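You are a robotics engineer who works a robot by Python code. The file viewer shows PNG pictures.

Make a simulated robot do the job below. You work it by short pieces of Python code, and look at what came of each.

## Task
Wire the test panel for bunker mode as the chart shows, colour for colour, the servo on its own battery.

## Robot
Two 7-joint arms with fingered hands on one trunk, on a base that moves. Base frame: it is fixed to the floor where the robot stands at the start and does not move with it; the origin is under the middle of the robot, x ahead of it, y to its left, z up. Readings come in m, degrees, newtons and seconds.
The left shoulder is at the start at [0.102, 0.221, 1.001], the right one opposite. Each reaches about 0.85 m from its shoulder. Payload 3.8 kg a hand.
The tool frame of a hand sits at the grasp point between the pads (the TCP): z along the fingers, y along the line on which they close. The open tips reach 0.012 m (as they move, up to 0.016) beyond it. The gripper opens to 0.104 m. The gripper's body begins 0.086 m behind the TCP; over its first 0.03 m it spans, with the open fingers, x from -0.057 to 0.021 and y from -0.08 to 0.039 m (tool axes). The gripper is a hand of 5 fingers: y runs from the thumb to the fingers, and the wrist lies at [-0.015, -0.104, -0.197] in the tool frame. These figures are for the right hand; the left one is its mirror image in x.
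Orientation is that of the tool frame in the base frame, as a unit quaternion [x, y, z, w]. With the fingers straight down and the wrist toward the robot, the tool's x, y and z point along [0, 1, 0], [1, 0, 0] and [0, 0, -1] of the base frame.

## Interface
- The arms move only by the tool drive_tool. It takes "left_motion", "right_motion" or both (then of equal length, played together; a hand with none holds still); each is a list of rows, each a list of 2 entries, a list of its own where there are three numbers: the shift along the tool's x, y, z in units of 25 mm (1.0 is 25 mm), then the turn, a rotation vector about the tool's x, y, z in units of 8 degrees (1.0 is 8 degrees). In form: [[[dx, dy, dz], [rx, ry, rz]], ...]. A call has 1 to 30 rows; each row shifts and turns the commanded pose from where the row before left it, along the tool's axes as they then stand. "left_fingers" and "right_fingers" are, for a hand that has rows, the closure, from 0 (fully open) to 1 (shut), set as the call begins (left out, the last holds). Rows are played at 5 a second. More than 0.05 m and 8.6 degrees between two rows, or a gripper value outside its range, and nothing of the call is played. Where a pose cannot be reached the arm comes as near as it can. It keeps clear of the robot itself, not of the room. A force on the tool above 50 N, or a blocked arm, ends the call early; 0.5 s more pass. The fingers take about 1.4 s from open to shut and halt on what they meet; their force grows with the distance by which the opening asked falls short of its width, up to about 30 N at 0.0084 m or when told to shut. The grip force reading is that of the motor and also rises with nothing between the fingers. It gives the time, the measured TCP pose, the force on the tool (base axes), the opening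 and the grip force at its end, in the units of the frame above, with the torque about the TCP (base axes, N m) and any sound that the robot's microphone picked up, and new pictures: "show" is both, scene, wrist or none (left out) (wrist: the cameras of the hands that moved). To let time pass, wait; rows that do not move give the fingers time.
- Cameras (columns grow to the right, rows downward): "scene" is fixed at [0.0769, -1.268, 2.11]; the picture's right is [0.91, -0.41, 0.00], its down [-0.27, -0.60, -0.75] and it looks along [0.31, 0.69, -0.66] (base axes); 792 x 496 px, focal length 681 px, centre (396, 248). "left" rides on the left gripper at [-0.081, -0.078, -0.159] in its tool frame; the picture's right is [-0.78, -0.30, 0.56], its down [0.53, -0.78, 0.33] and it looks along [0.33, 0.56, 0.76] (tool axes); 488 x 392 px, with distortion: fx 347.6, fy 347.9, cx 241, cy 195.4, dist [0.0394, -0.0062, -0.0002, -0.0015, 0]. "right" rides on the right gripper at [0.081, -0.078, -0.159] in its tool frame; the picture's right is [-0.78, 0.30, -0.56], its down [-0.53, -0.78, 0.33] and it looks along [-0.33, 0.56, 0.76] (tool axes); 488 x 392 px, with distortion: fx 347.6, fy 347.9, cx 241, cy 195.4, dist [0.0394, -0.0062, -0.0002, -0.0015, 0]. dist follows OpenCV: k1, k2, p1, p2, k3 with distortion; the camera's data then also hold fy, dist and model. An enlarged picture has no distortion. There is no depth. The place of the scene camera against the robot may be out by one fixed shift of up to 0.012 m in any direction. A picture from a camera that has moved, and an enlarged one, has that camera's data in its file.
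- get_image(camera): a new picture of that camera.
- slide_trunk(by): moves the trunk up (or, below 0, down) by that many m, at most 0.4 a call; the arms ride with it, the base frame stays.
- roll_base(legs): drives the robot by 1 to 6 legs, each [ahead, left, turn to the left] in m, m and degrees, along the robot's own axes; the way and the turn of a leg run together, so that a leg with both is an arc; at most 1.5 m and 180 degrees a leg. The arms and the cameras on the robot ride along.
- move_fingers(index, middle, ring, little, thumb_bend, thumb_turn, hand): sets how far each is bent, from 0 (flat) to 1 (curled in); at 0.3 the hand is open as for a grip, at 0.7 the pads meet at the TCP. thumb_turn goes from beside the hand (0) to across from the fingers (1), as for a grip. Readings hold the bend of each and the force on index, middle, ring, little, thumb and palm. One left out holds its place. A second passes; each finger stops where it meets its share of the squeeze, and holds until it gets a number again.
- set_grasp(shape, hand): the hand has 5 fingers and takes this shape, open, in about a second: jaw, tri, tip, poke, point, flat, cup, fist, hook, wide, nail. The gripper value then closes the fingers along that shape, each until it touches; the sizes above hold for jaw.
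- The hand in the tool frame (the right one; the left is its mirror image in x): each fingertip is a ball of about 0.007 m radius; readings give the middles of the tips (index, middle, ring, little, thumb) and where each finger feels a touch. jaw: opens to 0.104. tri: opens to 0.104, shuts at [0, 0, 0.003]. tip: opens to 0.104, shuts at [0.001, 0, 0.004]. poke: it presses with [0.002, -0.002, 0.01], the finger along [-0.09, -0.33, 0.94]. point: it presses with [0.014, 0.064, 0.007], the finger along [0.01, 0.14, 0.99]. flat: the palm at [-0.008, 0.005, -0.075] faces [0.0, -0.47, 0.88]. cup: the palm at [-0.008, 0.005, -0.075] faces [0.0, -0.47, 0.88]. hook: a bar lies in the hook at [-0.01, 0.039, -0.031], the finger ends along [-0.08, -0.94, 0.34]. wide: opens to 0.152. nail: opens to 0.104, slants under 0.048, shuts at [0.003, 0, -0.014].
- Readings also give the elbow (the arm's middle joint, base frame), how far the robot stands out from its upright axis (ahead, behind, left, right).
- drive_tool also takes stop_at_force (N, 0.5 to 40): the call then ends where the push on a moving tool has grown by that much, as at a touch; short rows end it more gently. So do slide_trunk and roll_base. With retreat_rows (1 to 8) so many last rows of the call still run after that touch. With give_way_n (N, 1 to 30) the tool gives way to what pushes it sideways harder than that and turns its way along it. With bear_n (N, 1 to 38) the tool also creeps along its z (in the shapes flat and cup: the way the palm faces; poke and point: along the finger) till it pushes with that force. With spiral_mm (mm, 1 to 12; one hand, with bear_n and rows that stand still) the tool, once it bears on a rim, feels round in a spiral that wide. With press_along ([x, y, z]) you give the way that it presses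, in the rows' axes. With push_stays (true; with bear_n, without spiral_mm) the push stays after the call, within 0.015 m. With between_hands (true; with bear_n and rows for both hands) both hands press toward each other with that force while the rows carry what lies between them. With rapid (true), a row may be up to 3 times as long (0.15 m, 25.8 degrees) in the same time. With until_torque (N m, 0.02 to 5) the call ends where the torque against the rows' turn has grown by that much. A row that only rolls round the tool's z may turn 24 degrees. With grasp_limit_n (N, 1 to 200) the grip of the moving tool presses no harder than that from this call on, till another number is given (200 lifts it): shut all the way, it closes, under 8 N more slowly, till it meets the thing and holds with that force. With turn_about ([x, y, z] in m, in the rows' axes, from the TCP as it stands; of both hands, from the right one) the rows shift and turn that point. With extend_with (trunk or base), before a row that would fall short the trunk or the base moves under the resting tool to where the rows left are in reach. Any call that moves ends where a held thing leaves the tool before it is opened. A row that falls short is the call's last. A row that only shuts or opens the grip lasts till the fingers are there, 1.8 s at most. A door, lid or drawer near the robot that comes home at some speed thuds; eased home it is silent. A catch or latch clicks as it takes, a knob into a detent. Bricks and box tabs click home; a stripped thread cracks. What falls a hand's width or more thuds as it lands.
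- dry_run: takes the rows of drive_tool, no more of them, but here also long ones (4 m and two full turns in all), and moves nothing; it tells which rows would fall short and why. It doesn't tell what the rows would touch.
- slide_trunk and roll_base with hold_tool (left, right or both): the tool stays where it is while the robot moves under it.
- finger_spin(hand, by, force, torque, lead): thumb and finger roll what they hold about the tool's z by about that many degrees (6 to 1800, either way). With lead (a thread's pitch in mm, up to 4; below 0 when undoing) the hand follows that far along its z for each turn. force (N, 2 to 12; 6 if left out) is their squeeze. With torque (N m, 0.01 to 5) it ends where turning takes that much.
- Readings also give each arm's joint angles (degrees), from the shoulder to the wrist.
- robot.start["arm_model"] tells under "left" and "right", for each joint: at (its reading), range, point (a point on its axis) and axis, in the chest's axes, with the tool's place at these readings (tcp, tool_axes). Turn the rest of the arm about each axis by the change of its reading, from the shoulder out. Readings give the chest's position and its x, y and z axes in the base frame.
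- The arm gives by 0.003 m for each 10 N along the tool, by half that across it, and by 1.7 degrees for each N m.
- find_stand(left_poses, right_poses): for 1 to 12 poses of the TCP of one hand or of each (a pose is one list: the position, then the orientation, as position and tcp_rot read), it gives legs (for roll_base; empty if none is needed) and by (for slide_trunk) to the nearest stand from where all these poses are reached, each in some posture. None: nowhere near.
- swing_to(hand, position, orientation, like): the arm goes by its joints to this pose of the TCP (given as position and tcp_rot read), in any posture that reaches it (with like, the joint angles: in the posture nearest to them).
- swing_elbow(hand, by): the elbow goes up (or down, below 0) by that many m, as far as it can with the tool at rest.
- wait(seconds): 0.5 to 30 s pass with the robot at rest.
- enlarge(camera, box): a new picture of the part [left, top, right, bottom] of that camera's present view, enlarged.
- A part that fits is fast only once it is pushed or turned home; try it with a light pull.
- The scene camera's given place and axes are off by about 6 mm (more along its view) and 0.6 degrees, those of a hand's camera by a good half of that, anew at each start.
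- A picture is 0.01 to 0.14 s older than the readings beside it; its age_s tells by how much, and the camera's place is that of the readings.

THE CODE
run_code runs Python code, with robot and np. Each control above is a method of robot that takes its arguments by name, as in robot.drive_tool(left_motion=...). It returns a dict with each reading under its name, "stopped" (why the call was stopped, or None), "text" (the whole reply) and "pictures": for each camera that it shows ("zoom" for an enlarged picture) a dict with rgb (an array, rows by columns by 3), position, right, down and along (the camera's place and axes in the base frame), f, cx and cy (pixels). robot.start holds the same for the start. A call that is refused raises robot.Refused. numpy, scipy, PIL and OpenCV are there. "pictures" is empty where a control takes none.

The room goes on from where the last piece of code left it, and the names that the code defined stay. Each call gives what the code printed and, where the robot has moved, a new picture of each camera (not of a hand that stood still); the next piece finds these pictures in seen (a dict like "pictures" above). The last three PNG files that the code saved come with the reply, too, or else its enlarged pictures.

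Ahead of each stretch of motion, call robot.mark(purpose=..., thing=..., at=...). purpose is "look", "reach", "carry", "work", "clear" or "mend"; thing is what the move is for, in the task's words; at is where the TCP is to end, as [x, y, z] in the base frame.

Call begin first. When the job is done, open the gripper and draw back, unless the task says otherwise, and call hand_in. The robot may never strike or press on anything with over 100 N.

Request:
begin()

```text
The code runs in /workdir/runs/start0.
clock: 0.0
left_position: [0.4865, 0.0938, 1.1152]
left_tcp_rot: [0.707, 0.707, 0.0, 0.0]
left_ft_force: [0.1, 0.2, -0.7]
left_ft_torque: [-0.01, -0.03, 0.03]
left_gripper_width: 0.1039
left_finger_force: 0.1
left_shape: jaw
left_bend: [0.3, 0.3, 0.3, 0.3, 0.3, 0.97]
left_finger forces: [0.0, 0.1, 0.0, 0.0, 0.1, 0.1]
left_fingertips: [[-0.0058, 0.0578, 0.0029], [0.0109, 0.0592, 0.004], [0.0276, 0.0601, 0.0], [0.0433, 0.0578, -0.0193], [0.0005, -0.0589, 0.0018]]
left_joint angles: [129.9, 34.0, -57.7, 103.0, 81.3, -115.2, 63.3]
left_elbow: [0.3356, 0.362, 1.1083]
right_position: [0.4617, -0.3807, 1.1248]
right_tcp_rot: [0.707, 0.707, 0.0, 0.0]
right_ft_force: [0.5, -0.3, -0.1]
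right_ft_torque: [-0.03, -0.04, -0.04]
right_gripper_width: 0.1039
right_finger_force: 0.1
right_shape: jaw
right_bend: [0.3, 0.3, 0.3, 0.3, 0.3, 0.97]
right_finger forces: [0.1, 0.0, 0.0, 0.0, 0.0, 0.0]
right_fingertips: [[0.0064, 0.0582, 0.0023], [-0.011, 0.0588, 0.0044], [-0.0276, 0.0595, 0.0003], [-0.043, 0.0572, -0.019], [0.0004, -0.059, 0.0016]]
right_joint angles: [29.7, 113.5, 29.4, 99.5, 110.9, -87.7, 20.2]
right_elbow: [0.105, -0.4857, 1.1326]
trunk travel left (down, up): [-0.1, 0.356]
robot x, y, heading: [0.0002, 0.0017, 0.2]
stands out: [0.563, 0.316, 0.44, 0.556]
chest position: [0.0644, -0.0007, 1.0143]
chest axes: [[0.9459, 0.0, -0.3246], [0.0, 1.0, 0.0001], [0.3246, -0.0001, 0.9459]]
at 0 s; pictures: scene, right, left
```

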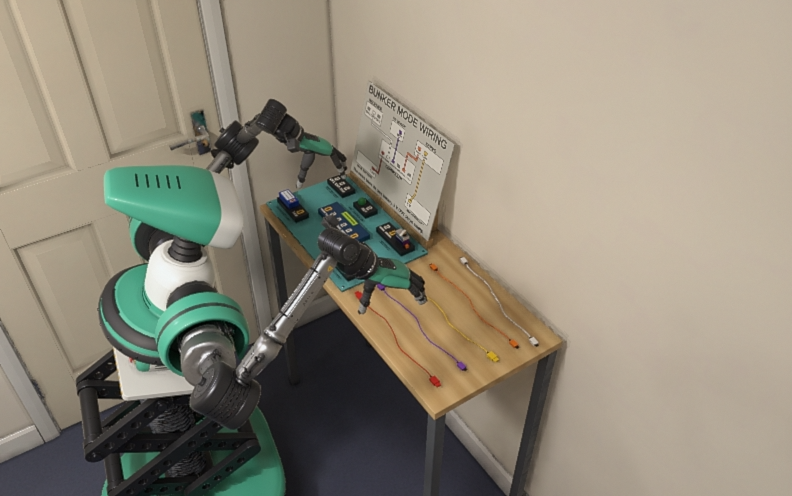

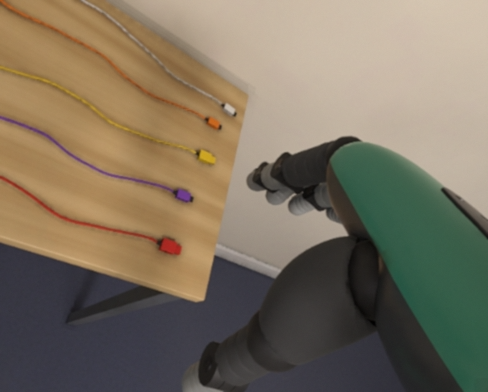

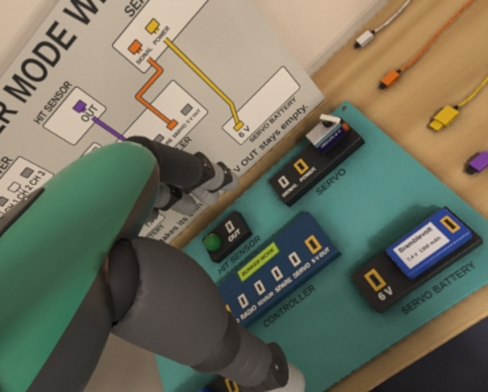

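```python
import numpy as np, cv2, pickle
from PIL import Image
print(robot.start.keys())
for k,v in robot.start['pictures'].items():
    print(k,{a:b for a,b in v.items() if a!='rgb'})
print(robot.start['arm_model'])
def save(p,name):
    Image.fromarray(p['rgb'].astype(np.uint8)).save(name)
Z={}
Z['chart']=robot.enlarge(camera='scene',box=[340,70,480,250])['pictures']['zoom']
Z['panel']=robot.enlarge(camera='scene',box=[255,165,445,300])['pictures']['zoom']
Z['leads']=robot.enlarge(camera='scene',box=[340,240,570,420])['pictures']['zoom']
for k,v in Z.items():
    print(k,v['rgb'].shape,{a:b for a,b in v.items() if a!='rgb'}); save(v,k+'.png')
```

```text
dict_keys(['stopped', 'text', 'clock', 'left_position', 'left_tcp_rot', 'left_ft_force', 'left_ft_torque', 'left_gripper_width', 'left_finger_force', 'left_shape', 'left_bend', 'left_finger forces', 'left_fingertips', 'left_joint angles', 'left_elbow', 'right_position', 'right_tcp_rot', 'right_ft_force', 'right_ft_torque', 'right_gripper_width', 'right_finger_force', 'right_shape', 'right_bend', 'right_finger forces', 'right_fingertips', 'right_joint angles', 'right_elbow', 'trunk travel left (down, up)', 'robot x, y, heading', 'stands out', 'chest position', 'chest axes', 'pictures', 'arm_model'])
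scene {'position': array([ 0.0769, -1.268 ,  2.11  ]), 'right': array([ 0.9129, -0.4082,  0.    ]), 'down': array([-0.268 , -0.5994, -0.7542]), 'along': array([ 0.3079,  0.6885, -0.6566]), 'f': 681.4, 'cx': 396.0, 'cy': 248.0, 'age_s': 0.024}
right {'position': array([ 0.3858, -0.3003,  1.2842]), 'right': array([ 0.2964, -0.7766,  0.556 ]), 'down': array([-0.7769, -0.5346, -0.3325]), 'along': array([ 0.5554, -0.3334, -0.7618]), 'f': 347.6, 'cx': 241.0, 'cy': 195.4, 'fy': 347.9, 'dist': array([ 0.0394, -0.0062, -0.0002, -0.0015,  0.    ]), 'model': 'radial', 'age_s': 0.018}
left {'position': array([0.4088, 0.0133, 1.2735]), 'right': array([-0.296 , -0.7759, -0.557 ]), 'down': array([-0.7773,  0.5346, -0.3316]), 'along': array([ 0.5551,  0.3348, -0.7614]), 'f': 347.6, 'cx': 241.0, 'cy': 195.4, 'fy': 347.9, 'dist': array([ 0.0394, -0.0062, -0.0002, -0.0015,  0.    ]), 'model': 'radial', 'age_s': 0.043}
{'left': {'at': [129.9, 34.01, -57.69, 103.02, 81.31, -115.17, 63.31], 'range': [[-66.0, 170.0], [-23.0, 147.0], [-147.0, 147.0], [2.0, 144.0], [-164.0, 164.0], [-115.0, 115.0], [-172.0, 172.0]], 'point': [[0.0396, 0.1521, 0.0002], [0.0396, 0.2212, 0.0002], [0.0953, 0.2702, 0.0468], [0.2259, 0.3638, 0.1766], [0.2313, 0.2904, 0.257], [0.2036, 0.11, 0.3853], [0.2492, 0.11, 0.3545]], 'axis': [[0.0, -1.0, 0.0001], [-0.6417, 0.0001, 0.767], [-0.6358, -0.5593, -0.5319], [0.7716, -0.4431, -0.4564], [0.1242, 0.8086, -0.5751], [-0.5002, -0.4496, -0.7401], [-0.8284, -0.0003, 0.5601]], 'slides': [False, False, False, False, False, False, False], 'tcp': [0.3664, 0.0951, 0.2326], 'tool_axes': [[-0.0005, 1.0, -0.0002], [0.9459, 0.0006, 0.3245], [0.3245, 0.0, -0.9459]]}, 'right': {'at': [29.67, 113.49, 29.42, 99.48, 110.86, -87.68, 20.15], 'range': [[-66.0, 170.0], [-23.0, 147.0], [-147.0,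 147.0], [2.0, 144.0], [-164.0, 164.0], [-115.0, 115.0], [-172.0, 172.0]], 'point': [[0.0396, -0.152, 0.0002], [0.0396, -0.221, 0.0002], [0.0223, -0.3014, 0.0305], [-0.0023, -0.4831, 0.1257], [0.0532, -0.4727, 0.219], [0.1779, -0.3959, 0.3872], [0.2234, -0.3959, 0.3564]], 'axis': [[0.0, -1.0, 0.0001], [-0.8687, 0.0, -0.4953], [-0.1974, -0.9171, 0.3464], [-0.8223, 0.3473, 0.4507], [0.5589, 0.3442, 0.7544], [0.1929, -0.9388, 0.2854], [0.8285, 0.0, -0.56]], 'slides': [False, False, False, False, False, False, False], 'tcp': [0.3407, -0.3809, 0.2346], 'tool_axes': [[0.0, 1.0, 0.0], [0.9458, 0.0, 0.3246], [0.3246, 0.0, -0.9458]]}}
chart (496, 792, 3) {'position': array([ 0.0769, -1.268 ,  2.11  ]), 'right': array([ 0.9129, -0.4082,  0.    ]), 'down': array([-0.268 , -0.5994, -0.7542]), 'along': array([ 0.3079,  0.6885, -0.6566]), 'f': 1877.6, 'cx': 357.4, 'cy': 490.5, 'age_s': 0.024}
panel (496, 792, 3) {'position': array([ 0.0769, -1.268 ,  2.11  ]), 'right': array([ 0.9129, -0.4082,  0.    ]), 'down': array([-0.268 , -0.5994, -0.7542]), 'along': array([ 0.3079,  0.6885, -0.6566]), 'f': 2503.4, 'cx': 565.0, 'cy': 304.9, 'age_s': 0.024}
leads (496, 792, 3) {'position': array([ 0.0769, -1.268 ,  2.11  ]), 'right': array([ 0.9129, -0.4082,  0.    ]), 'down': array([-0.268 , -0.5994, -0.7542]), 'along': array([ 0.3079,  0.6885, -0.6566]), 'f': 1877.6, 'cx': 233.4, 'cy': 22.0, 'age_s': 0.024}
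at 0 s; pictures: chart.png, panel.png, leads.png
```

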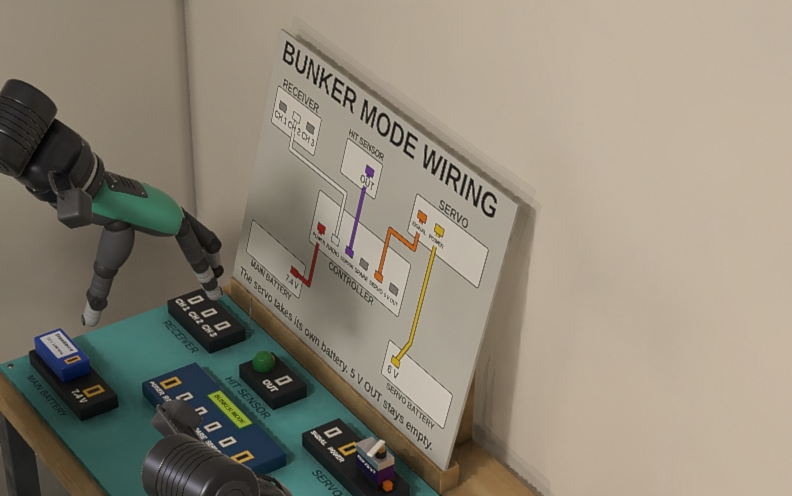

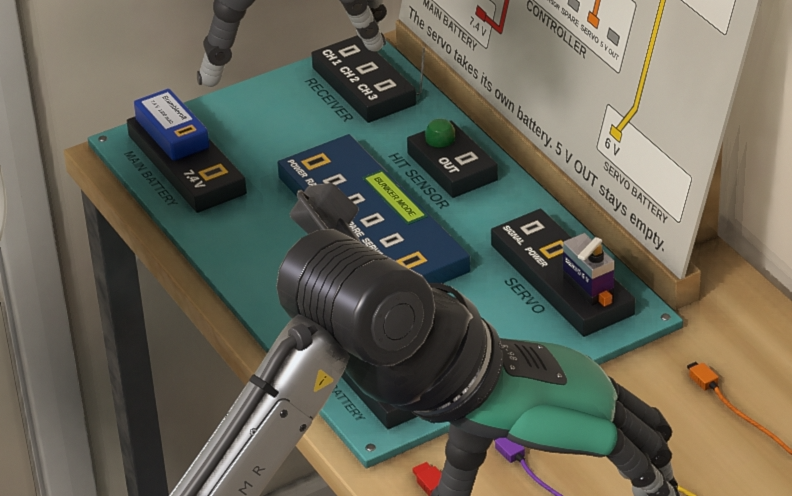

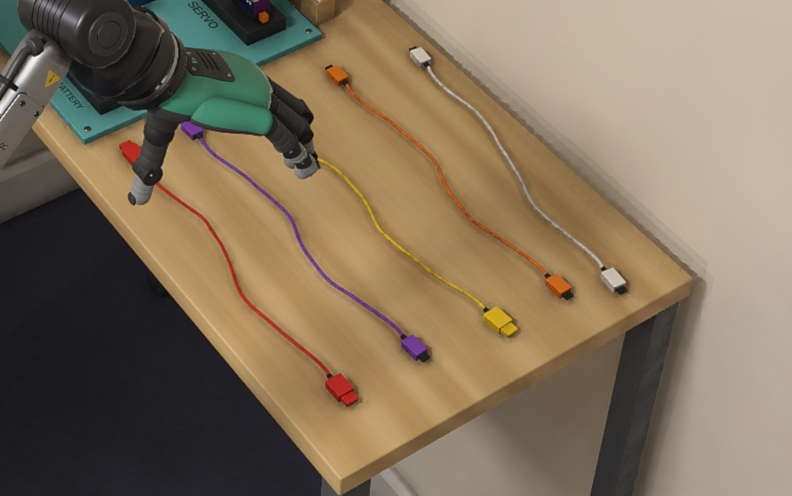

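```python
def zoom(cam,box,name=None):
    p=robot.enlarge(camera=cam,box=[int(b) for b in box])['pictures']['zoom']
    if name: save(p,name+'.png'); Z[name]=p
    return p
zoom('scene',[355,95,450,165],'c1')
zoom('scene',[350,140,450,220],'c2')
zoom('left',[20,0,330,200],'c3')
```

```text
at 0 s; pictures: c1.png, c2.png, c3.png
```

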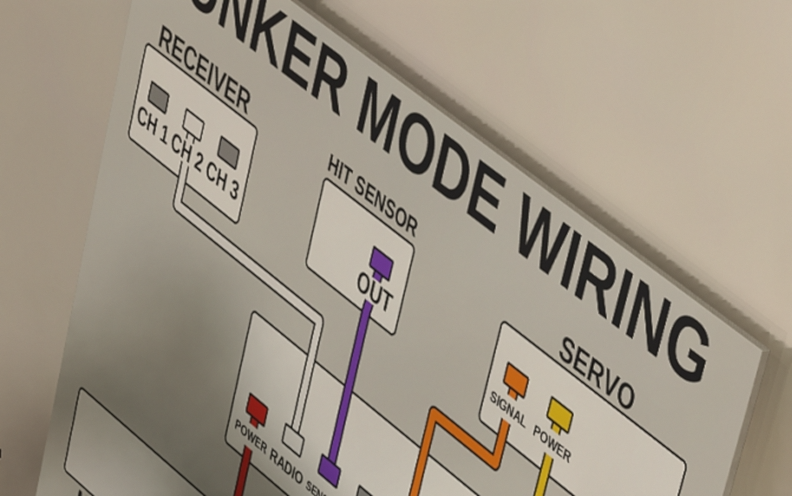

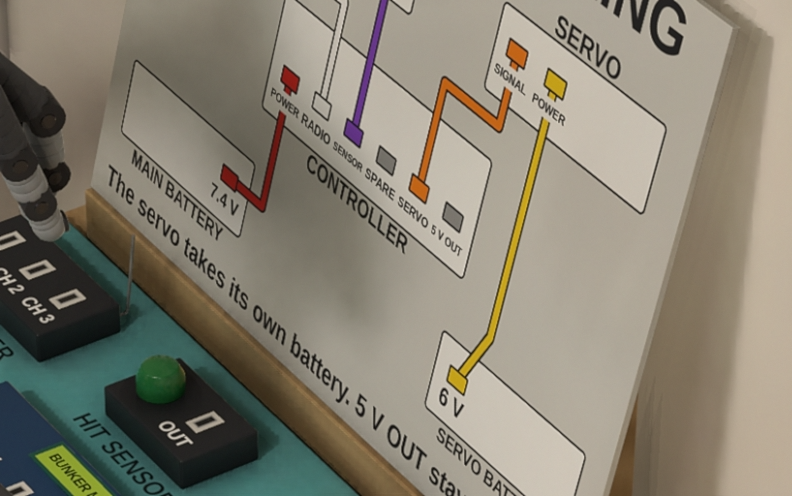

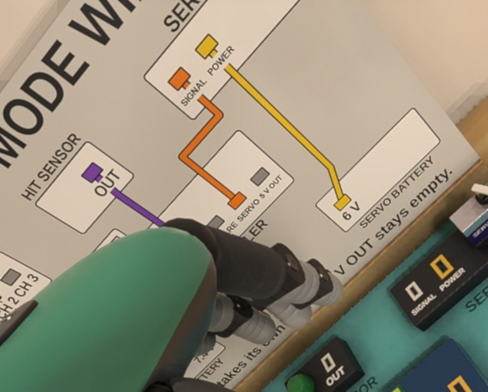

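```python
zoom('left',[195,190,365,330],'l1')
zoom('left',[340,0,488,190],'l2')
zoom('right',[140,80,270,270],'r1')
```

```text
at 0 s; pictures: l1.png, l2.png, r1.png
```

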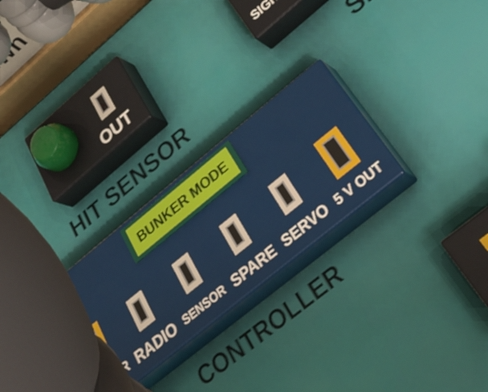

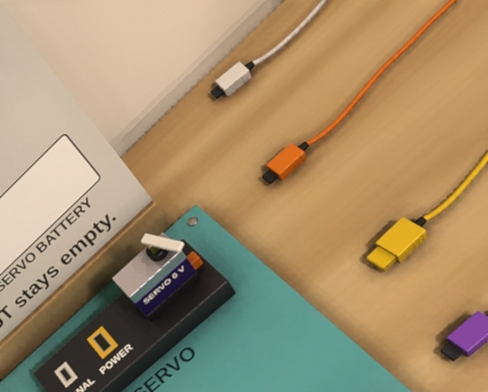

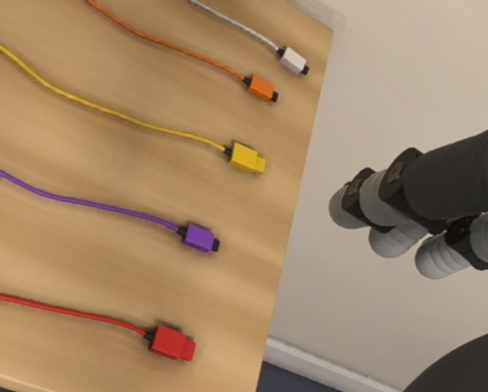

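```python
from scipy.spatial.transform import Rotation as Rot
np.set_printoptions(precision=4,suppress=True,linewidth=160)
def camR(p): return np.array([p['right'],p['down'],p['along']],float)
def ray(p,uv):
    u,v=uv
    fy=p.get('fy',p['f'])
    if 'dist' in p and p.get('dist') is not None:
        K=np.array([[p['f'],0,p['cx']],[0,fy,p['cy']],[0,0,1]])
        x,y=cv2.undistortPoints(np.array([[[u,v]]],float),K,np.array(p['dist'],float))[0,0]
    else:
        x=(u-p['cx'])/p['f']; y=(v-p['cy'])/fy
    d=camR(p).T@np.array([x,y,1.]); return np.array(p['position'],float), d/np.linalg.norm(d)
def proj(p,X):
    X=np.atleast_2d(X); c=(X-p['position'])@camR(p).T
    fy=p.get('fy',p['f'])
    if 'dist' in p and p.get('dist') is not None:
        K=np.array([[p['f'],0,p['cx']],[0,fy,p['cy']],[0,0,1]])
        return cv2.projectPoints(c,np.zeros(3),np.zeros(3),K,np.array(p['dist'],float))[0][:,0]
    return np.c_[p['cx']+p['f']*c[:,0]/c[:,2],p['cy']+fy*c[:,1]/c[:,2]]
def onz(p,uv,z):
    o,d=ray(p,uv); return o+d*(z-o[2])/d[2]
def tri(*obs):
    A=np.zeros((3,3));b=np.zeros(3);rs=[]
    for p,uv in obs:
        o,d=ray(p,uv);M=np.eye(3)-np.outer(d,d);A+=M;b+=M@o;rs.append((o,M))
    X=np.linalg.solve(A,b)
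    return X,[round(float(np.linalg.norm(M@(X-o))),4) for o,M in rs]
S0=robot.start['pictures']
print('yellow near',tri((Z['l2'],(400,237)),(S0['scene'],(412,289))))
print('orange near',tri((Z['l2'],(287,160)),(Z['leads'],(338,73))))
print('white near',tri((Z['l2'],(234,77)),(Z['leads'],(420,56))))
print('red far',tri((Z['r1'],(169,341)),(Z['leads'],(340,385))))
print('purple far',tri((Z['r1'],(199,237)),(Z['leads'],(414,345))))
print('yellow far',tri((Z['r1'],(245,156)),(Z['leads'],(498,317))))
print('orange far',tri((Z['r1'],(261,87)),(Z['leads'],(558,284))))
print('white far',tri((Z['r1'],(293,60)),(Z['leads'],(613,277))))
print('OUT',tri((Z['l1'],(103,102)),(Z['panel'],(466,159))))
print('5V',tri((Z['l1'],(337,152)),(Z['panel'],(413,260))))
print('SERVO',tri((Z['l1'],(285,193)),(Z['panel'],(392,240))))
print('sig',tri((Z['l2'],(66,373)),(Z['panel'],(532,227))))
print('pow',tri((Z['l2'],(102,343)),(Z['panel'],(552,249))))
zoom('right',[140,215,205,275],'r_red')
zoom('right',[155,165,220,225],'r_pur')
zoom('left',[410,85,475,145],'l_yel')
```

```text
yellow near (array([ 0.6525, -0.092 ,  0.8276]), [0.0031, 0.0031])
orange near (array([ 0.7273, -0.0681,  0.8602]), [0.0015, 0.0015])
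white near (array([ 0.8134, -0.0783,  0.8603]), [0.0021, 0.0021])
red far (array([ 0.5575, -0.4138,  0.8634]), [0.0021, 0.0021])
purple far (array([ 0.6333, -0.4013,  0.8635]), [0.0021, 0.0021])
yellow far (array([ 0.7125, -0.4047,  0.8654]), [0.002, 0.002])
orange far (array([ 0.78  , -0.3922,  0.8635]), [0.0021, 0.0021])
white far (array([ 0.8272, -0.4057,  0.8638]), [0.0014, 0.0014])
OUT (array([0.6568, 0.2185, 0.881 ]), [0.0032, 0.0032])
5V (array([0.5717, 0.1198, 0.8782]), [0.0019, 0.0019])
SERVO (array([0.5665, 0.1492, 0.878 ]), [0.0026, 0.0026])
sig (array([0.6702, 0.1171, 0.8813]), [0.0027, 0.0027])
pow (array([0.674 , 0.0869, 0.8809]), [0.0029, 0.0029])
at 0 s; pictures: r_red.png, r_pur.png, l_yel.png
```

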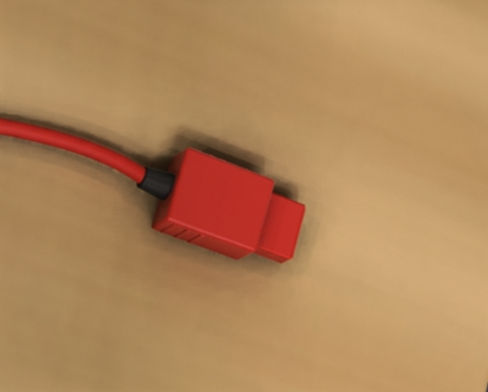

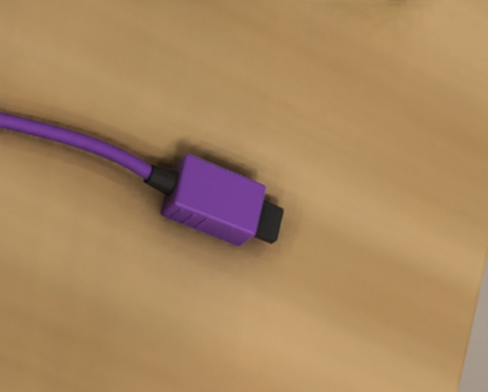

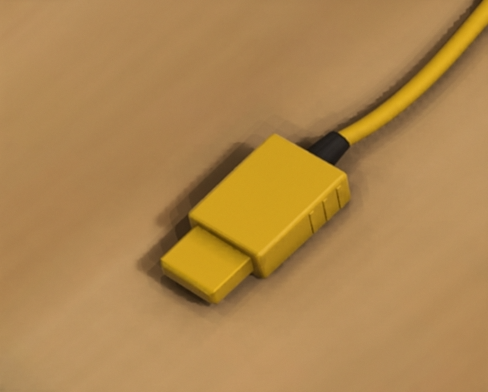

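```python
def tiles(cam,box,step):
    # high-res tiles
    out=[]
    W,H=(792,496) if cam=='scene' else (488,392)
    w=step; h=int(round(step*H/W))
    y=box[1]
    while True:
        x=box[0]; yy=min(y,H-h)
        while True:
            xx=min(x,W-w)
            out.append(robot.enlarge(camera=cam,box=[xx,yy,xx+w,yy+h])['pictures']['zoom'])
            if xx+w>=box[2]: break
            x+=w-12
        if yy+h>=box[3]: break
        y+=h-12
    return out
def ortho(ps,xr,yr,z,res=0.0005,grid=0.05):
    # image: up = +x, right = -y
    xs=np.arange(xr[1],xr[0],-res); ys=np.arange(yr[1],yr[0],-res)
    X,Y=np.meshgrid(xs,ys,indexing='ij'); P=np.stack([X,Y,np.full_like(X,z)],-1).reshape(-1,3)
    img=np.zeros((len(xs),len(ys),3),np.uint8); best=np.zeros(img.shape[:2])
    if isinstance(ps,dict): ps=[ps]
    for p in ps:
        c=(P-p['position'])@camR(p).T
        if p.get('dist') is not None:
            x=c[:,0]/c[:,2];y=c[:,1]/c[:,2];r2=x*x+y*y;k1,k2,p1,p2,k3=p['dist']
            s=1+k1*r2+k2*r2*r2
            uv=np.c_[p['cx']+p['f']*(x*s+2*p1*x*y+p2*(r2+2*x*x)),p['cy']+p['fy']*(y*s+p1*(r2+2*y*y)+2*p2*x*y)]
            uv[r2>1.5]=-100
        else: uv=proj(p,P)
        uv[c[:,2]<=0]=-100
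        uv=uv.reshape(len(xs),len(ys),2).astype(np.float32)
        h,w=p['rgb'].shape[:2]
        m=np.minimum(np.minimum(uv[...,0],w-1-uv[...,0]),np.minimum(uv[...,1],h-1-uv[...,1]))
        im=cv2.remap(p['rgb'].astype(np.uint8),uv[...,0],uv[...,1],cv2.INTER_LINEAR)
        k=m>best; img[k]=im[k]; best[k]=m[k]
    if grid:
        for x in np.arange(np.ceil(xr[0]/grid)*grid,xr[1],grid):
            r=int(round((xr[1]-x)/res)); cv2.line(img,(0,r),(8,r),(255,255,0),1); cv2.putText(img,'%.3f'%x,(10,r+4),0,0.35,(255,255,0),1)
            for y in np.arange(np.ceil(yr[0]/grid)*grid,yr[1],grid):
                c=int(round((yr[1]-y)/res)); cv2.drawMarker(img,(c,r),(0,255,255),0,5,1)
        for y in np.arange(np.ceil(yr[0]/grid)*grid,yr[1],grid):
            c=int(round((yr[1]-y)/res)); cv2.line(img,(c,0),(c,8),(255,255,0),1); cv2.putText(img,'%.3f'%y,(c-18,20),0,0.35,(255,255,0),1)
    return img
def sv(img,name): Image.fromarray(img).save(name+'.png')
T0={'scene':tiles('scene',[250,130,580,420],140),'left':tiles('left',[120,0,488,392],122),'right':tiles('right',[0,0,270,320],122)}
print({k:len(v) for k,v in T0.items()})
sv(ortho(T0['scene'],(0.42,0.9),(-0.5,0.5),0.864,0.0008),'o_s')
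sv(ortho(T0['left'],(0.42,0.9),(-0.25,0.5),0.864,0.0006),'o_l')
sv(ortho(T0['right'],(0.42,0.9),(-0.5,-0.1),0.864,0.0006),'o_r')
```

```text
{'scene': 12, 'left': 20, 'right': 12}
at 0 s; pictures: o_s.png, o_l.png, o_r.png
```

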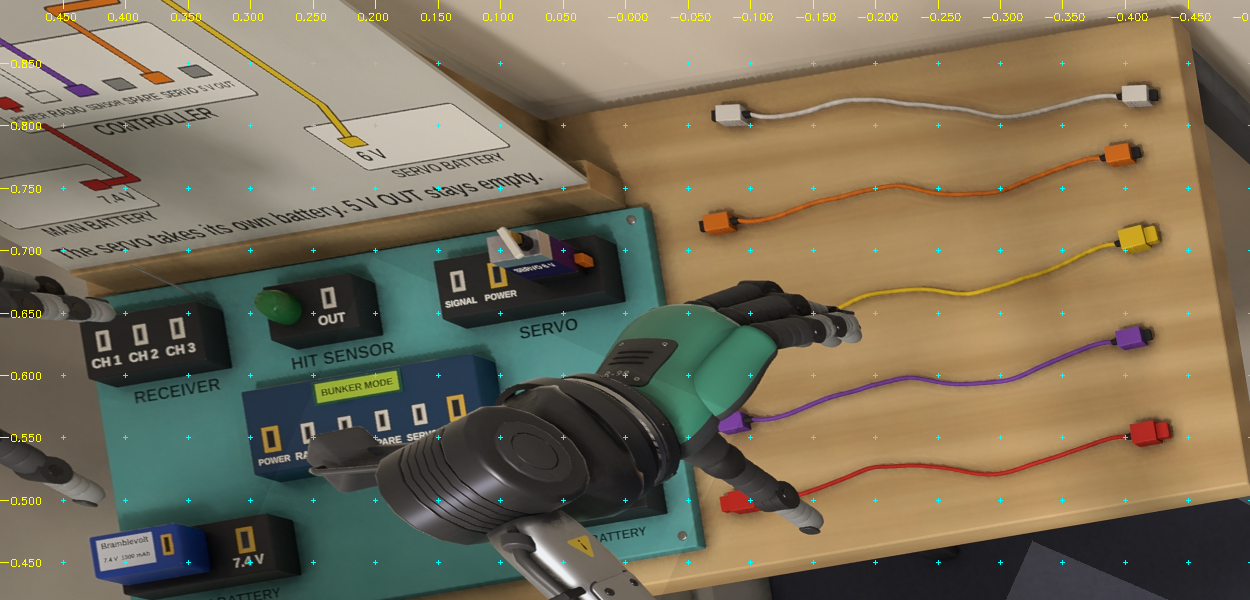

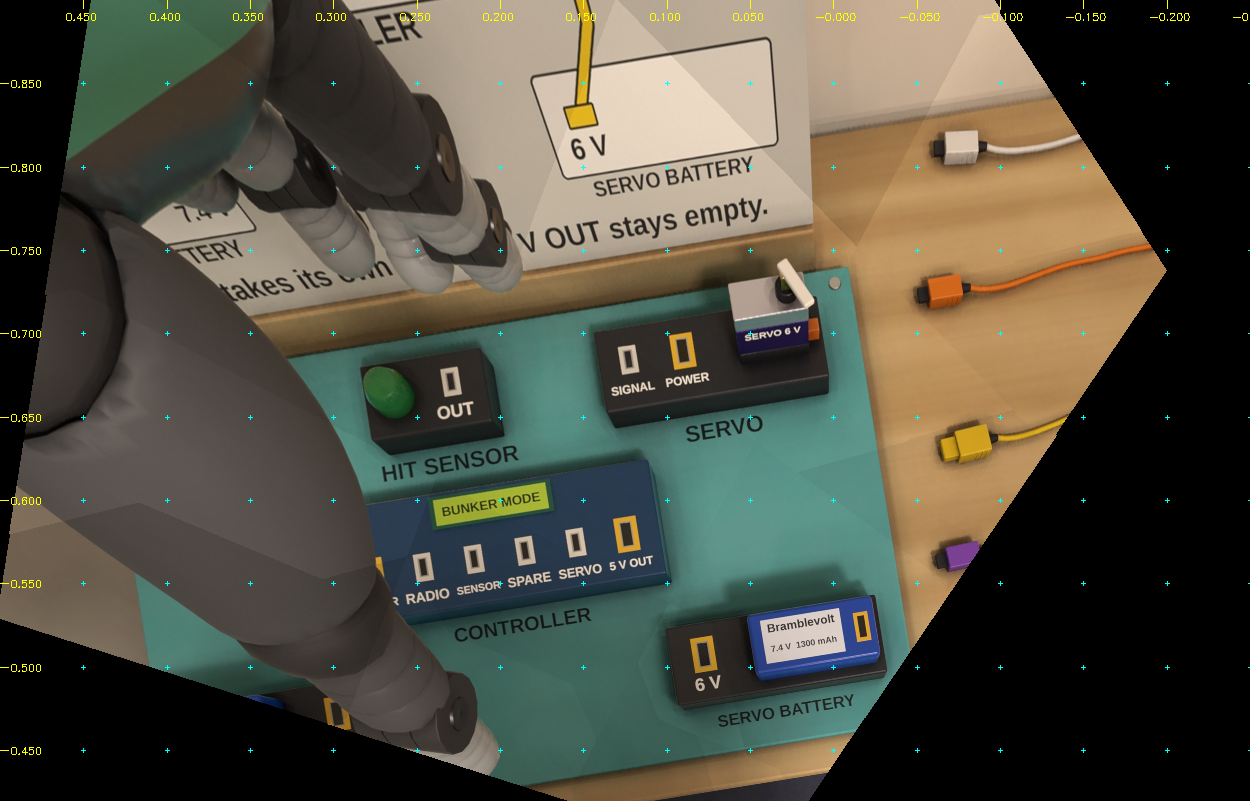

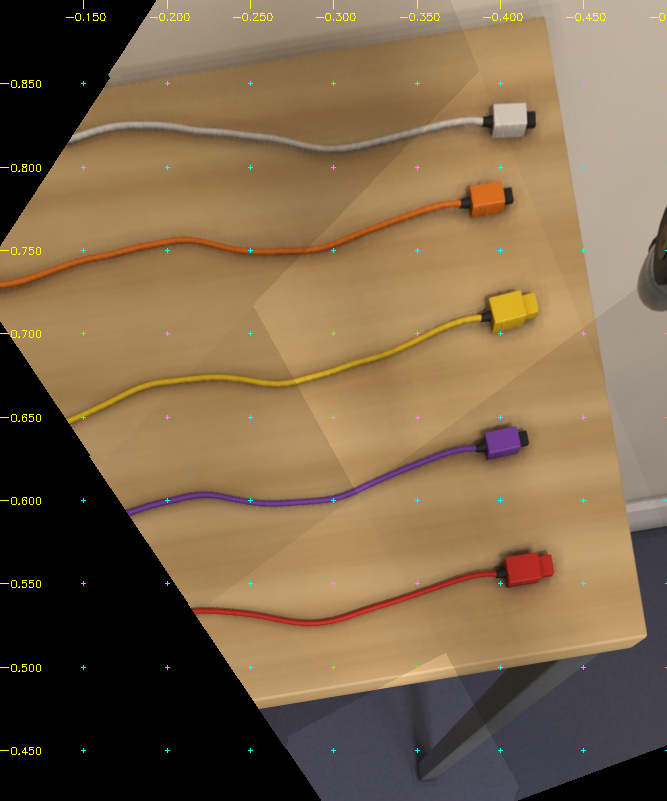

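```python
zoom('scene',[400,310,620,496],'w1')
zoom('right',[170,60,330,330],'w2')
zoom('scene',[60,150,340,496],'w3')
```

```text
at 0 s; pictures: w1.png, w2.png, w3.png
```

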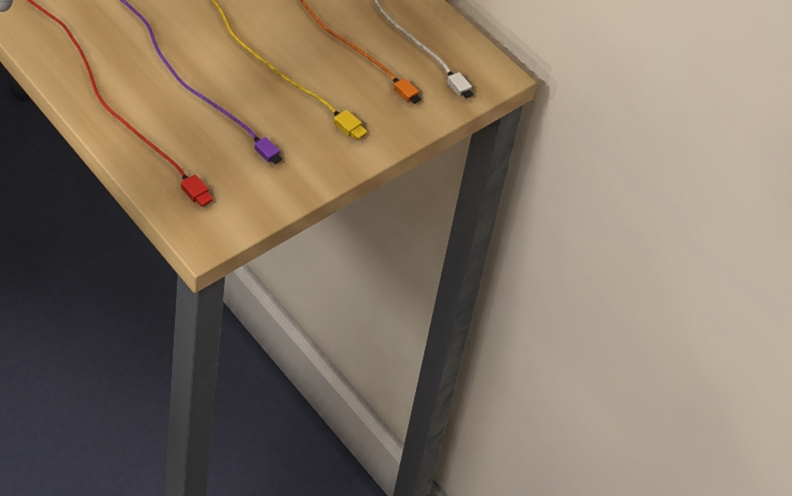

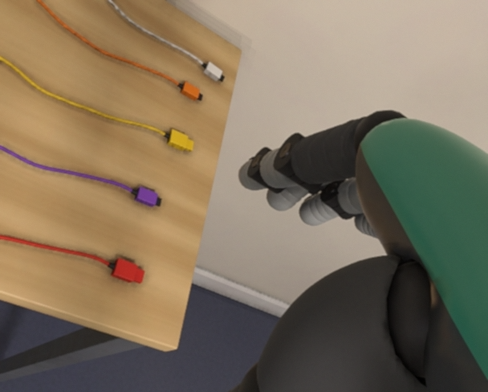

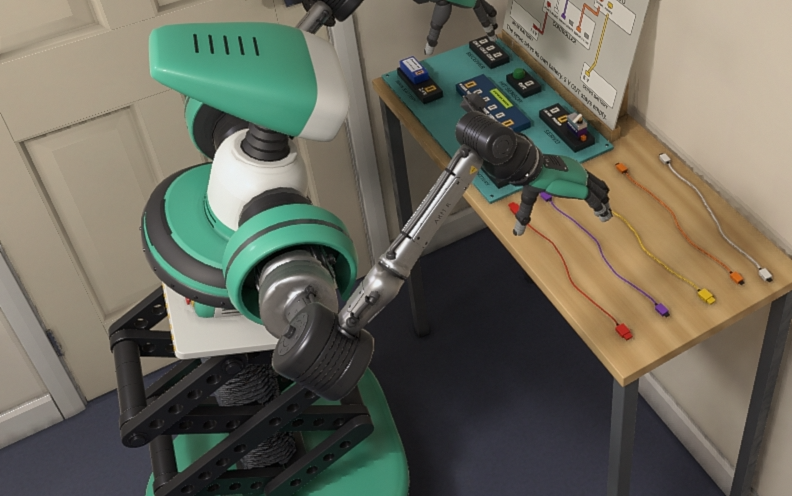

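```python
PHI=np.radians(9.5)
U=np.array([np.cos(PHI),np.sin(PHI),0]);V=np.array([-np.sin(PHI),np.cos(PHI),0]);W=np.array([0,0,1.])
TF=np.array([U,V,W])
t=lambda X: TF@np.array(X)
print('skirting bottom',t(onz(Z['w1'],(225,308),0)),t(onz(Z['w1'],(385,492),0)),t(onz(Z['w2'],(195,284),0)),t(onz(Z['w2'],(277,317),0)))
for h in (0.08,0.1,0.12): print('skirting top',h,t(onz(Z['w1'],(247,265),h)),t(onz(Z['w1'],(403,446),h)),t(onz(Z['w2'],(197,266),h)))
print('corner back',t(tri((Z['w1'],(537,81)),(Z['w2'],(242,48)))[0]))
print('corner front',t(tri((Z['w1'],(196,280)),(Z['w2'],(177,348)))[0]))
print('left front corner',t(onz(Z['panel'],(66,150),0.853)))
print('door bottom',t(onz(Z['w3'],(90,408),0)),t(onz(Z['w3'],(0,450),0)),t(onz(Z['w3'],(440,252),0)))
for h in (0.15,0.25,0.3): print('base',h,onz(Z['w3'],(370,370),h),onz(Z['w3'],(410,480),h),onz(Z['w3'],(147,490),h))
print('legs',t(onz(Z['w3'],(421,337),0)))
AM=robot.start['arm_model']
def fk_chest(h,q,full=False):
    m=AM[h]; R=np.eye(3); p=np.zeros(3); pts=[];axs=[]
    for i in range(7):
        a=np.array(m['axis'][i]);a=a/np.linalg.norm(a); c=np.array(m['point'][i])
        pts.append(R@c+p);axs.append(R@a)
        Ri=Rot.from_rotvec(a*np.radians(q[i]-m['at'][i])).as_matrix()
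        p=p+R@(c-Ri@c); R=R@Ri
    tcp=R@np.array(m['tcp'])+p; Rt=R@np.array(m['tool_axes']).T
    return (tcp,Rt,np.array(pts),np.array(axs)) if full else (tcp,Rt)
st=robot.start
Rc=np.array(st['chest axes']).T; pc=np.array(st['chest position'])
for h in ('left','right'):
    p,R,pts,axs=fk_chest(h,st[h+'_joint angles'],True); print(pc+Rc@p,(Rc@R)); print(pts@Rc.T+pc)
    print('in tool',(pts-p)@R, axs[6]@R)
import inspect
print([a for a in dir(robot) if not a.startswith('_')])
```

```text
skirting bottom [ 0.8155 -0.1619  0.    ] [ 0.8206 -0.4888  0.    ] [ 0.83   -1.0064  0.    ] [ 0.8258 -1.3183  0.    ]
skirting top 0.08 [ 0.8445 -0.1659  0.08  ] [ 0.8426 -0.4839  0.08  ] [ 0.8508 -0.9605  0.08  ]
skirting top 0.1 [ 0.8348 -0.1767  0.1   ] [ 0.833  -0.4916  0.1   ] [ 0.8421 -0.9505  0.1   ]
skirting top 0.12 [ 0.8252 -0.1875  0.12  ] [ 0.8233 -0.4992  0.12  ] [ 0.8335 -0.9406  0.12  ]
corner back [ 0.8146 -0.5704  0.8574]
corner front [ 0.4315 -0.5719  0.8522]
left front corner [0.4307 0.3285 0.853 ]
door bottom [-0.3523  0.5678  0.    ] [-0.562   0.5661  0.    ] [0.625  0.5497 0.    ]
base 0.15 [0.2183 0.2136 0.15  ] [ 0.2206 -0.103   0.15  ] [-0.3064  0.1068  0.15  ]
base 0.25 [0.2111 0.138  0.25  ] [ 0.2133 -0.1625  0.25  ] [-0.2868  0.0367  0.25  ]
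base 0.3 [0.2075 0.1002 0.3   ] [ 0.2096 -0.1922  0.3   ] [-0.277   0.0016  0.3   ]
legs [0.4386 0.3063 0.    ]
[0.4865 0.0945 1.1153] [[-0.0009  1.0001 -0.0004]
 [ 1.      0.0009  0.0006]
 [ 0.0006 -0.0004 -1.0001]]
[[0.1019 0.1514 1.0017]
 [0.1019 0.2205 1.0017]
 [0.1697 0.2695 1.0277]
 [0.3354 0.363  1.1081]
 [0.3667 0.2896 1.1823]
 [0.3822 0.1092 1.3127]
 [0.4153 0.1093 1.2687]]
in tool [[ 0.0572 -0.3845  0.1139]
 [ 0.1263 -0.3844  0.1139]
 [ 0.1752 -0.3166  0.0879]
 [ 0.2687 -0.1508  0.0075]
 [ 0.1953 -0.1197 -0.0668]
 [ 0.015  -0.1044 -0.1973]
 [ 0.0149 -0.0713 -0.1533]] [ 0.     -0.6018 -0.7986]
[ 0.4626 -0.3814  1.1256] [[ 0.0003  1.     -0.0005]
 [ 1.     -0.0004  0.0007]
 [ 0.0007 -0.0005 -1.    ]]
[[ 0.1019 -0.1527  1.0016]
 [ 0.1019 -0.2217  1.0016]
 [ 0.0954 -0.3021  1.0359]
 [ 0.103  -0.4838  1.1339]
 [ 0.1857 -0.4734  1.2042]
 [ 0.3583 -0.3965  1.3228]
 [ 0.3913 -0.3965  1.2789]]
in tool [[ 0.2285 -0.3607  0.1243]
 [ 0.1595 -0.3607  0.1242]
 [ 0.0791 -0.3672  0.0899]
 [-0.1025 -0.3596 -0.0083]
 [-0.092  -0.2769 -0.0785]
 [-0.015  -0.1044 -0.1972]
 [-0.015  -0.0714 -0.1533]] [0.     0.6018 0.7986]
['Refused', 'start']
at 0 s; pictures: none, as the robot has not moved
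```

```python
from scipy.optimize import least_squares, minimize
def dims(p,top,bot,zt):
    P=[onz(p,uv,zt) for uv in top]
    print('top',np.array(P)); print('edges',[round(np.linalg.norm(P[i]-P[(i+1)%4])*1000,1) for i in range(4)])
    for i,uv in bot:
        r=least_squares(lambda z:proj(p,P[i]-[0,0,z[0]])[0]-uv,[0.01]); print('thick',r.x,r.fun)
    return P
P=dims(Z['l_yel'],[(277,133),(348,174),(258,257),(189,214)],[(2,(263,279)),(1,(351,199))],0.864)
P=dims(Z['l_yel'],[(197,226),(251,259),(213,292),(161,260)],[(2,(216,305))],0.862)
P=dims(Z['r_red'],[(190,147),(275,180),(255,251),(165,218)],[(2,(240,260)),(3,(152,228))],0.864)
P=dims(Z['r_pur'],[(188,154),(266,184),(253,234),(174,203)],[(2,(240,246)),(3,(161,215))],0.864)
zoom('left',[372,62,412,97],'l_or'); zoom('left',[348,22,388,57],'l_wh'); zoom('left',[260,235,330,290],'l_sock')
```

```text
top [[ 0.6454 -0.0918  0.864 ]
 [ 0.6309 -0.0952  0.864 ]
 [ 0.6264 -0.0761  0.864 ]
 [ 0.6411 -0.0727  0.864 ]]
edges [np.float64(15.0), np.float64(19.6), np.float64(15.1), np.float64(19.5)]
thick [0.0081] [ 0.2061 -0.0494]
thick [0.0086] [ 1.111  -0.1869]
top [[ 0.6393 -0.0728  0.862 ]
 [ 0.6278 -0.0756  0.862 ]
 [ 0.6262 -0.0676  0.862 ]
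 [ 0.6373 -0.0648  0.862 ]]
edges [np.float64(11.8), np.float64(8.1), np.float64(11.4), np.float64(8.2)]
thick [0.0049] [ 0.5157 -0.1429]
top [[ 0.566  -0.4036  0.864 ]
 [ 0.5691 -0.4224  0.864 ]
 [ 0.5538 -0.4249  0.864 ]
 [ 0.5506 -0.4054  0.864 ]]
edges [np.float64(19.1), np.float64(15.4), np.float64(19.7), np.float64(15.5)]
thick [0.0076] [-0.5836 -1.164 ]
thick [0.0073] [-1.1096 -1.9462]
top [[ 0.6405 -0.3911  0.864 ]
 [ 0.6449 -0.4096  0.864 ]
 [ 0.6324 -0.4119  0.864 ]
 [ 0.6283 -0.3933  0.864 ]]
edges [np.float64(19.0), np.float64(12.7), np.float64(19.0), np.float64(12.3)]
thick [0.007] [-1.2136 -1.674 ]
thick [0.0071] [-0.8008 -1.0058]
at 0 s; pictures: l_or.png, l_wh.png, l_sock.png
```

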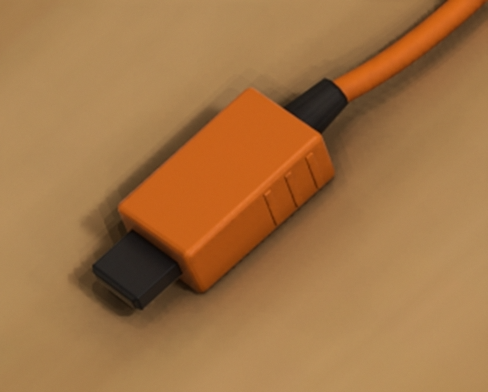

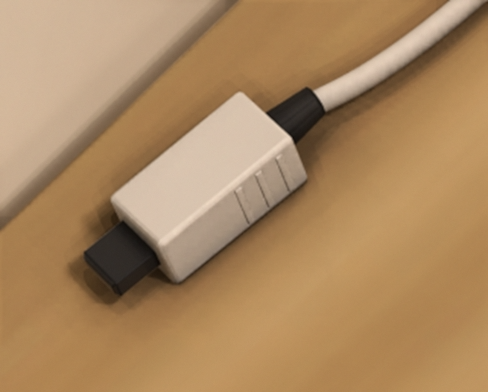

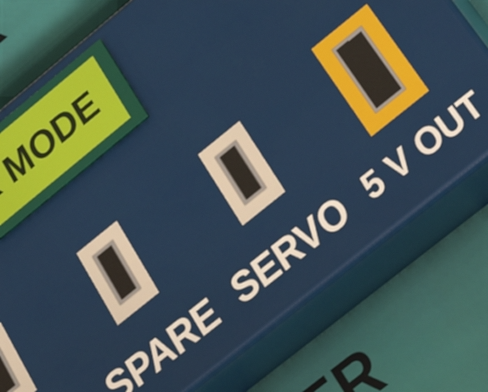

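```python
def Rtool(theta,psi=9.5,pitch=0):
    th,ps=np.radians(theta),np.radians(psi)
    y=np.array([np.cos(ps),np.sin(ps),0]);v=np.array([-np.sin(ps),np.cos(ps),0])
    z=-np.cos(th)*W-np.sin(th)*v
    return np.array([np.cross(y,z),y,z]).T
def pose(p,R): return [float(x) for x in p]+[float(x) for x in Rot.from_matrix(R).as_quat()]
near={'white':([0.812,-0.077,0.862],0),'orange':([0.727,-0.067,0.862],8),'yellow':([0.636,-0.084,0.862],13),'purple':([0.567,-0.079,0.862],10),'red':([0.501,-0.085,0.862],10)}
far={'white':([0.829,-0.406,0.862],2),'orange':([0.781,-0.393,0.862],7),'yellow':([0.714,-0.404,0.862],10),'purple':([0.636,-0.402,0.862],12),'red':([0.560,-0.414,0.862],10)}
SK={'CH2':[0.625,0.372,0.88],'OUT':[0.657,0.219,0.88],'SIG':[0.670,0.117,0.88],'SPOW':[0.675,0.087,0.88],'6V':[0.505,0.075,0.88],'74':[0.466,0.288,0.88],'CPOW':[0.546,0.268,0.88],'RADIO':[0.552,0.238,0.88],'SENSOR':[0.557,0.208,0.88],'SERVO':[0.567,0.149,0.88]}
plan={'red':('CPOW','74'),'white':('CH2','RADIO'),'purple':('OUT','SENSOR'),'yellow':('SPOW','6V'),'orange':('SIG','SERVO')}
al=48
allL=[];allR=[]
for c,(a,b) in plan.items():
    L=[pose(near[c][0],Rtool(-al,near[c][1])),pose(np.array(SK[a])+[0,0,0.015],Rtool(90-al))]
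    R=[pose(far[c][0],Rtool(al,far[c][1])),pose(np.array(SK[b])+[0,0,0.015],Rtool(al-90))]
    allL+=L;allR+=R
    for nm,l,r in (('both',L,R),('pick',L[:1],R[:1]),('ins',L[1:],R[1:])):
        try:
            o=robot.find_stand(left_poses=l,right_poses=r); print(c,nm,o['text'][:300])
        except Exception as e: print(c,nm,e)
o=robot.find_stand(left_poses=allL,right_poses=allR); print(o['text'])
```

```text
red both legs: [[0.075, -0.075, 0.0]]
by: 0.0
red pick legs: [[0.0, -0.075, 0.0]]
by: 0.0
red ins legs: []
by: 0.0
white both legs: [[0.225, -0.15, 0.0]]
by: 0.0
white pick legs: [[0.225, -0.15, 0.0]]
by: 0.0
white ins legs: []
by: 0.0
purple both legs: [[0.075, -0.075, 0.0]]
by: 0.0
purple pick legs: [[0.075, -0.075, 0.0]]
by: 0.0
purple ins legs: []
by: 0.0
yellow both legs: [[0.15, -0.075, 0.0]]
by: 0.0
yellow pick legs: [[0.075, -0.15, 0.0]]
by: 0.0
yellow ins legs: []
by: 0.0
orange both legs: [[0.15, -0.15, 0.0]]
by: 0.0
orange pick legs: [[0.15, -0.15, 0.0]]
by: 0.0
orange ins legs: []
by: 0.0
legs: None
by: None
at 0 s; pictures: scene
```

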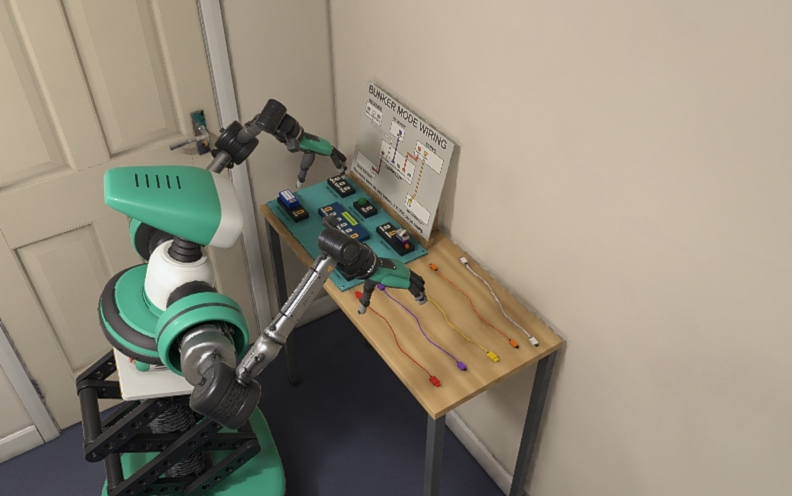

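```python
def chest_for(base):
    x,y,hd=base; Rz=Rot.from_euler('z',hd,degrees=True).as_matrix()
    return np.array([x,y,0])+Rz@np.array([0.0644,0,1.0143]), Rz@np.array([[0.9459,0,-0.3246],[0,1,0],[0.3246,0,0.9459]]).T
def rv(a,ang):
    K=np.array([[0,-a[2],a[1]],[a[2],0,-a[0]],[-a[1],a[0],0]]); return np.eye(3)+np.sin(ang)*K+(1-np.cos(ang))*K@K
AMn={h:dict(ax=[np.array(a)/np.linalg.norm(a) for a in AM[h]['axis']],pt=np.array(AM[h]['point']),at=np.array(AM[h]['at']),rng=np.array(AM[h]['range']),tcp=np.array(AM[h]['tcp']),T=Rot.from_matrix(np.array(AM[h]['tool_axes']).T).as_matrix()) for h in AM}
def fk(h,q):
    m=AMn[h]; R=np.eye(3); p=np.zeros(3); pts=np.zeros((7,3));axs=np.zeros((7,3)); d=np.radians(q-m['at'])
    for i in range(7):
        a=m['ax'][i]; c=m['pt'][i]; pts[i]=R@c+p;axs[i]=R@a
        Ri=rv(a,d[i]); p=p+R@(c-Ri@c); R=R@Ri
    return R@m['tcp']+p,R@m['T'],pts,axs
def ik(h,p,R,q0,it=40,null=None):
    q=np.array(q0,float); rng=AMn[h]['rng']
    for k in range(it):
        tp,tR,pts,axs=fk(h,q)
        e=np.r_[p-tp,0.3*Rot.from_matrix(R@tR.T).as_rotvec()]
        if np.linalg.norm(e)<2e-4: return q,True
        J=np.vstack([np.cross(axs,tp-pts).T,0.3*axs.T])
        dq=J.T@np.linalg.solve(J@J.T+1e-4*np.eye(6),e)
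        dq*=min(1,0.5/np.abs(dq).max())
        q=np.clip(q+np.degrees(dq),rng[:,0],rng[:,1])
    return q,False
rs=np.random.RandomState(0)
def sols(h,p,R,base,n=25):
    pc,Rc=chest_for(base); out=[]; rng=AMn[h]['rng']
    for i in range(n):
        q,ok=ik(h,Rc.T@(np.array(p)-pc),Rc.T@R,rs.uniform(rng[:,0]*0.8+rng[:,1]*0.2,rng[:,0]*0.2+rng[:,1]*0.8))
        if ok:
            el=pc+Rc@fk(h,q)[2][3]; out.append((np.minimum(q-rng[:,0],rng[:,1]-q).min(),q,el))
    return out
def show(h,p,R,base,n=40):
    s=sols(h,p,R,base,n); s.sort(key=lambda a:a[2][2])
    for m,q,el in s[::max(1,len(s)//7)]: print('   m%.0f'%m,np.round(q),'elbow(t)',np.round(t(el),2))
base=(0.07,-0.12,5)
c='red';a,b=plan[c]
for nm,h,p,R in (('Lpick','left',near[c][0],Rtool(-al,near[c][1])),('Lins','left',np.array(SK[a])+[0,0,.015],Rtool(90-al)),('Rpick','right',far[c][0],Rtool(al,far[c][1])),('Rins','right',np.array(SK[b])+[0,0,.015],Rtool(al-90))):
    print(nm); show(h,p,R,base)
```

```text
Lpick
   m0 [ 138.   -7. -108.  101.  -94.  115.  -94.] elbow(t) [ 0.42 -0.    1.13]
Lins
   m0 [  46.   21.   37.  114.   59. -115.   20.] elbow(t) [0.32 0.19 0.77]
   m13 [  35.   34.   33.  114.   72. -102.   26.] elbow(t) [0.27 0.25 0.78]
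   m29 [ 22.  49.  31. 114.  85. -86.  29.] elbow(t) [0.22 0.31 0.82]
   m30 [-16.  72.  50. 114. 107. -60.  26.] elbow(t) [0.17 0.37 0.94]
   m30 [115. 103. -90. 114. 119. -49.  21.] elbow(t) [0.16 0.38 1.  ]
   m30 [ 94. 103. -72. 114. 125. -45.  18.] elbow(t) [0.15 0.38 1.02]
   m0 [ 42. 118. -35. 114. -20.  33. 172.] elbow(t) [0.16 0.35 1.12]
   m0 [  26.  132.  -31.  114. -164.  -32.  -36.] elbow(t) [0.19 0.31 1.19]
   m0 [ 14. 147. -33. 114.  47.  41. 121.] elbow(t) [0.23 0.25 1.23]
Rpick
Rins
   m1 [ 85. -22. -70.  84.  23. -77. 102.] elbow(t) [ 0.39 -0.24  0.91]
   m1 [ 86. -22. -70.  84.  24. -77. 102.] elbow(t) [ 0.39 -0.24  0.91]
   m3 [ 93. -20. -75.  84.  30. -74. 108.] elbow(t) [ 0.4  -0.25  0.94]
   m4 [ 100.  -19.  -79.   84. -144.   71.  -66.] elbow(t) [ 0.41 -0.26  0.97]
at 0 s; pictures: none, as the robot has not moved
```

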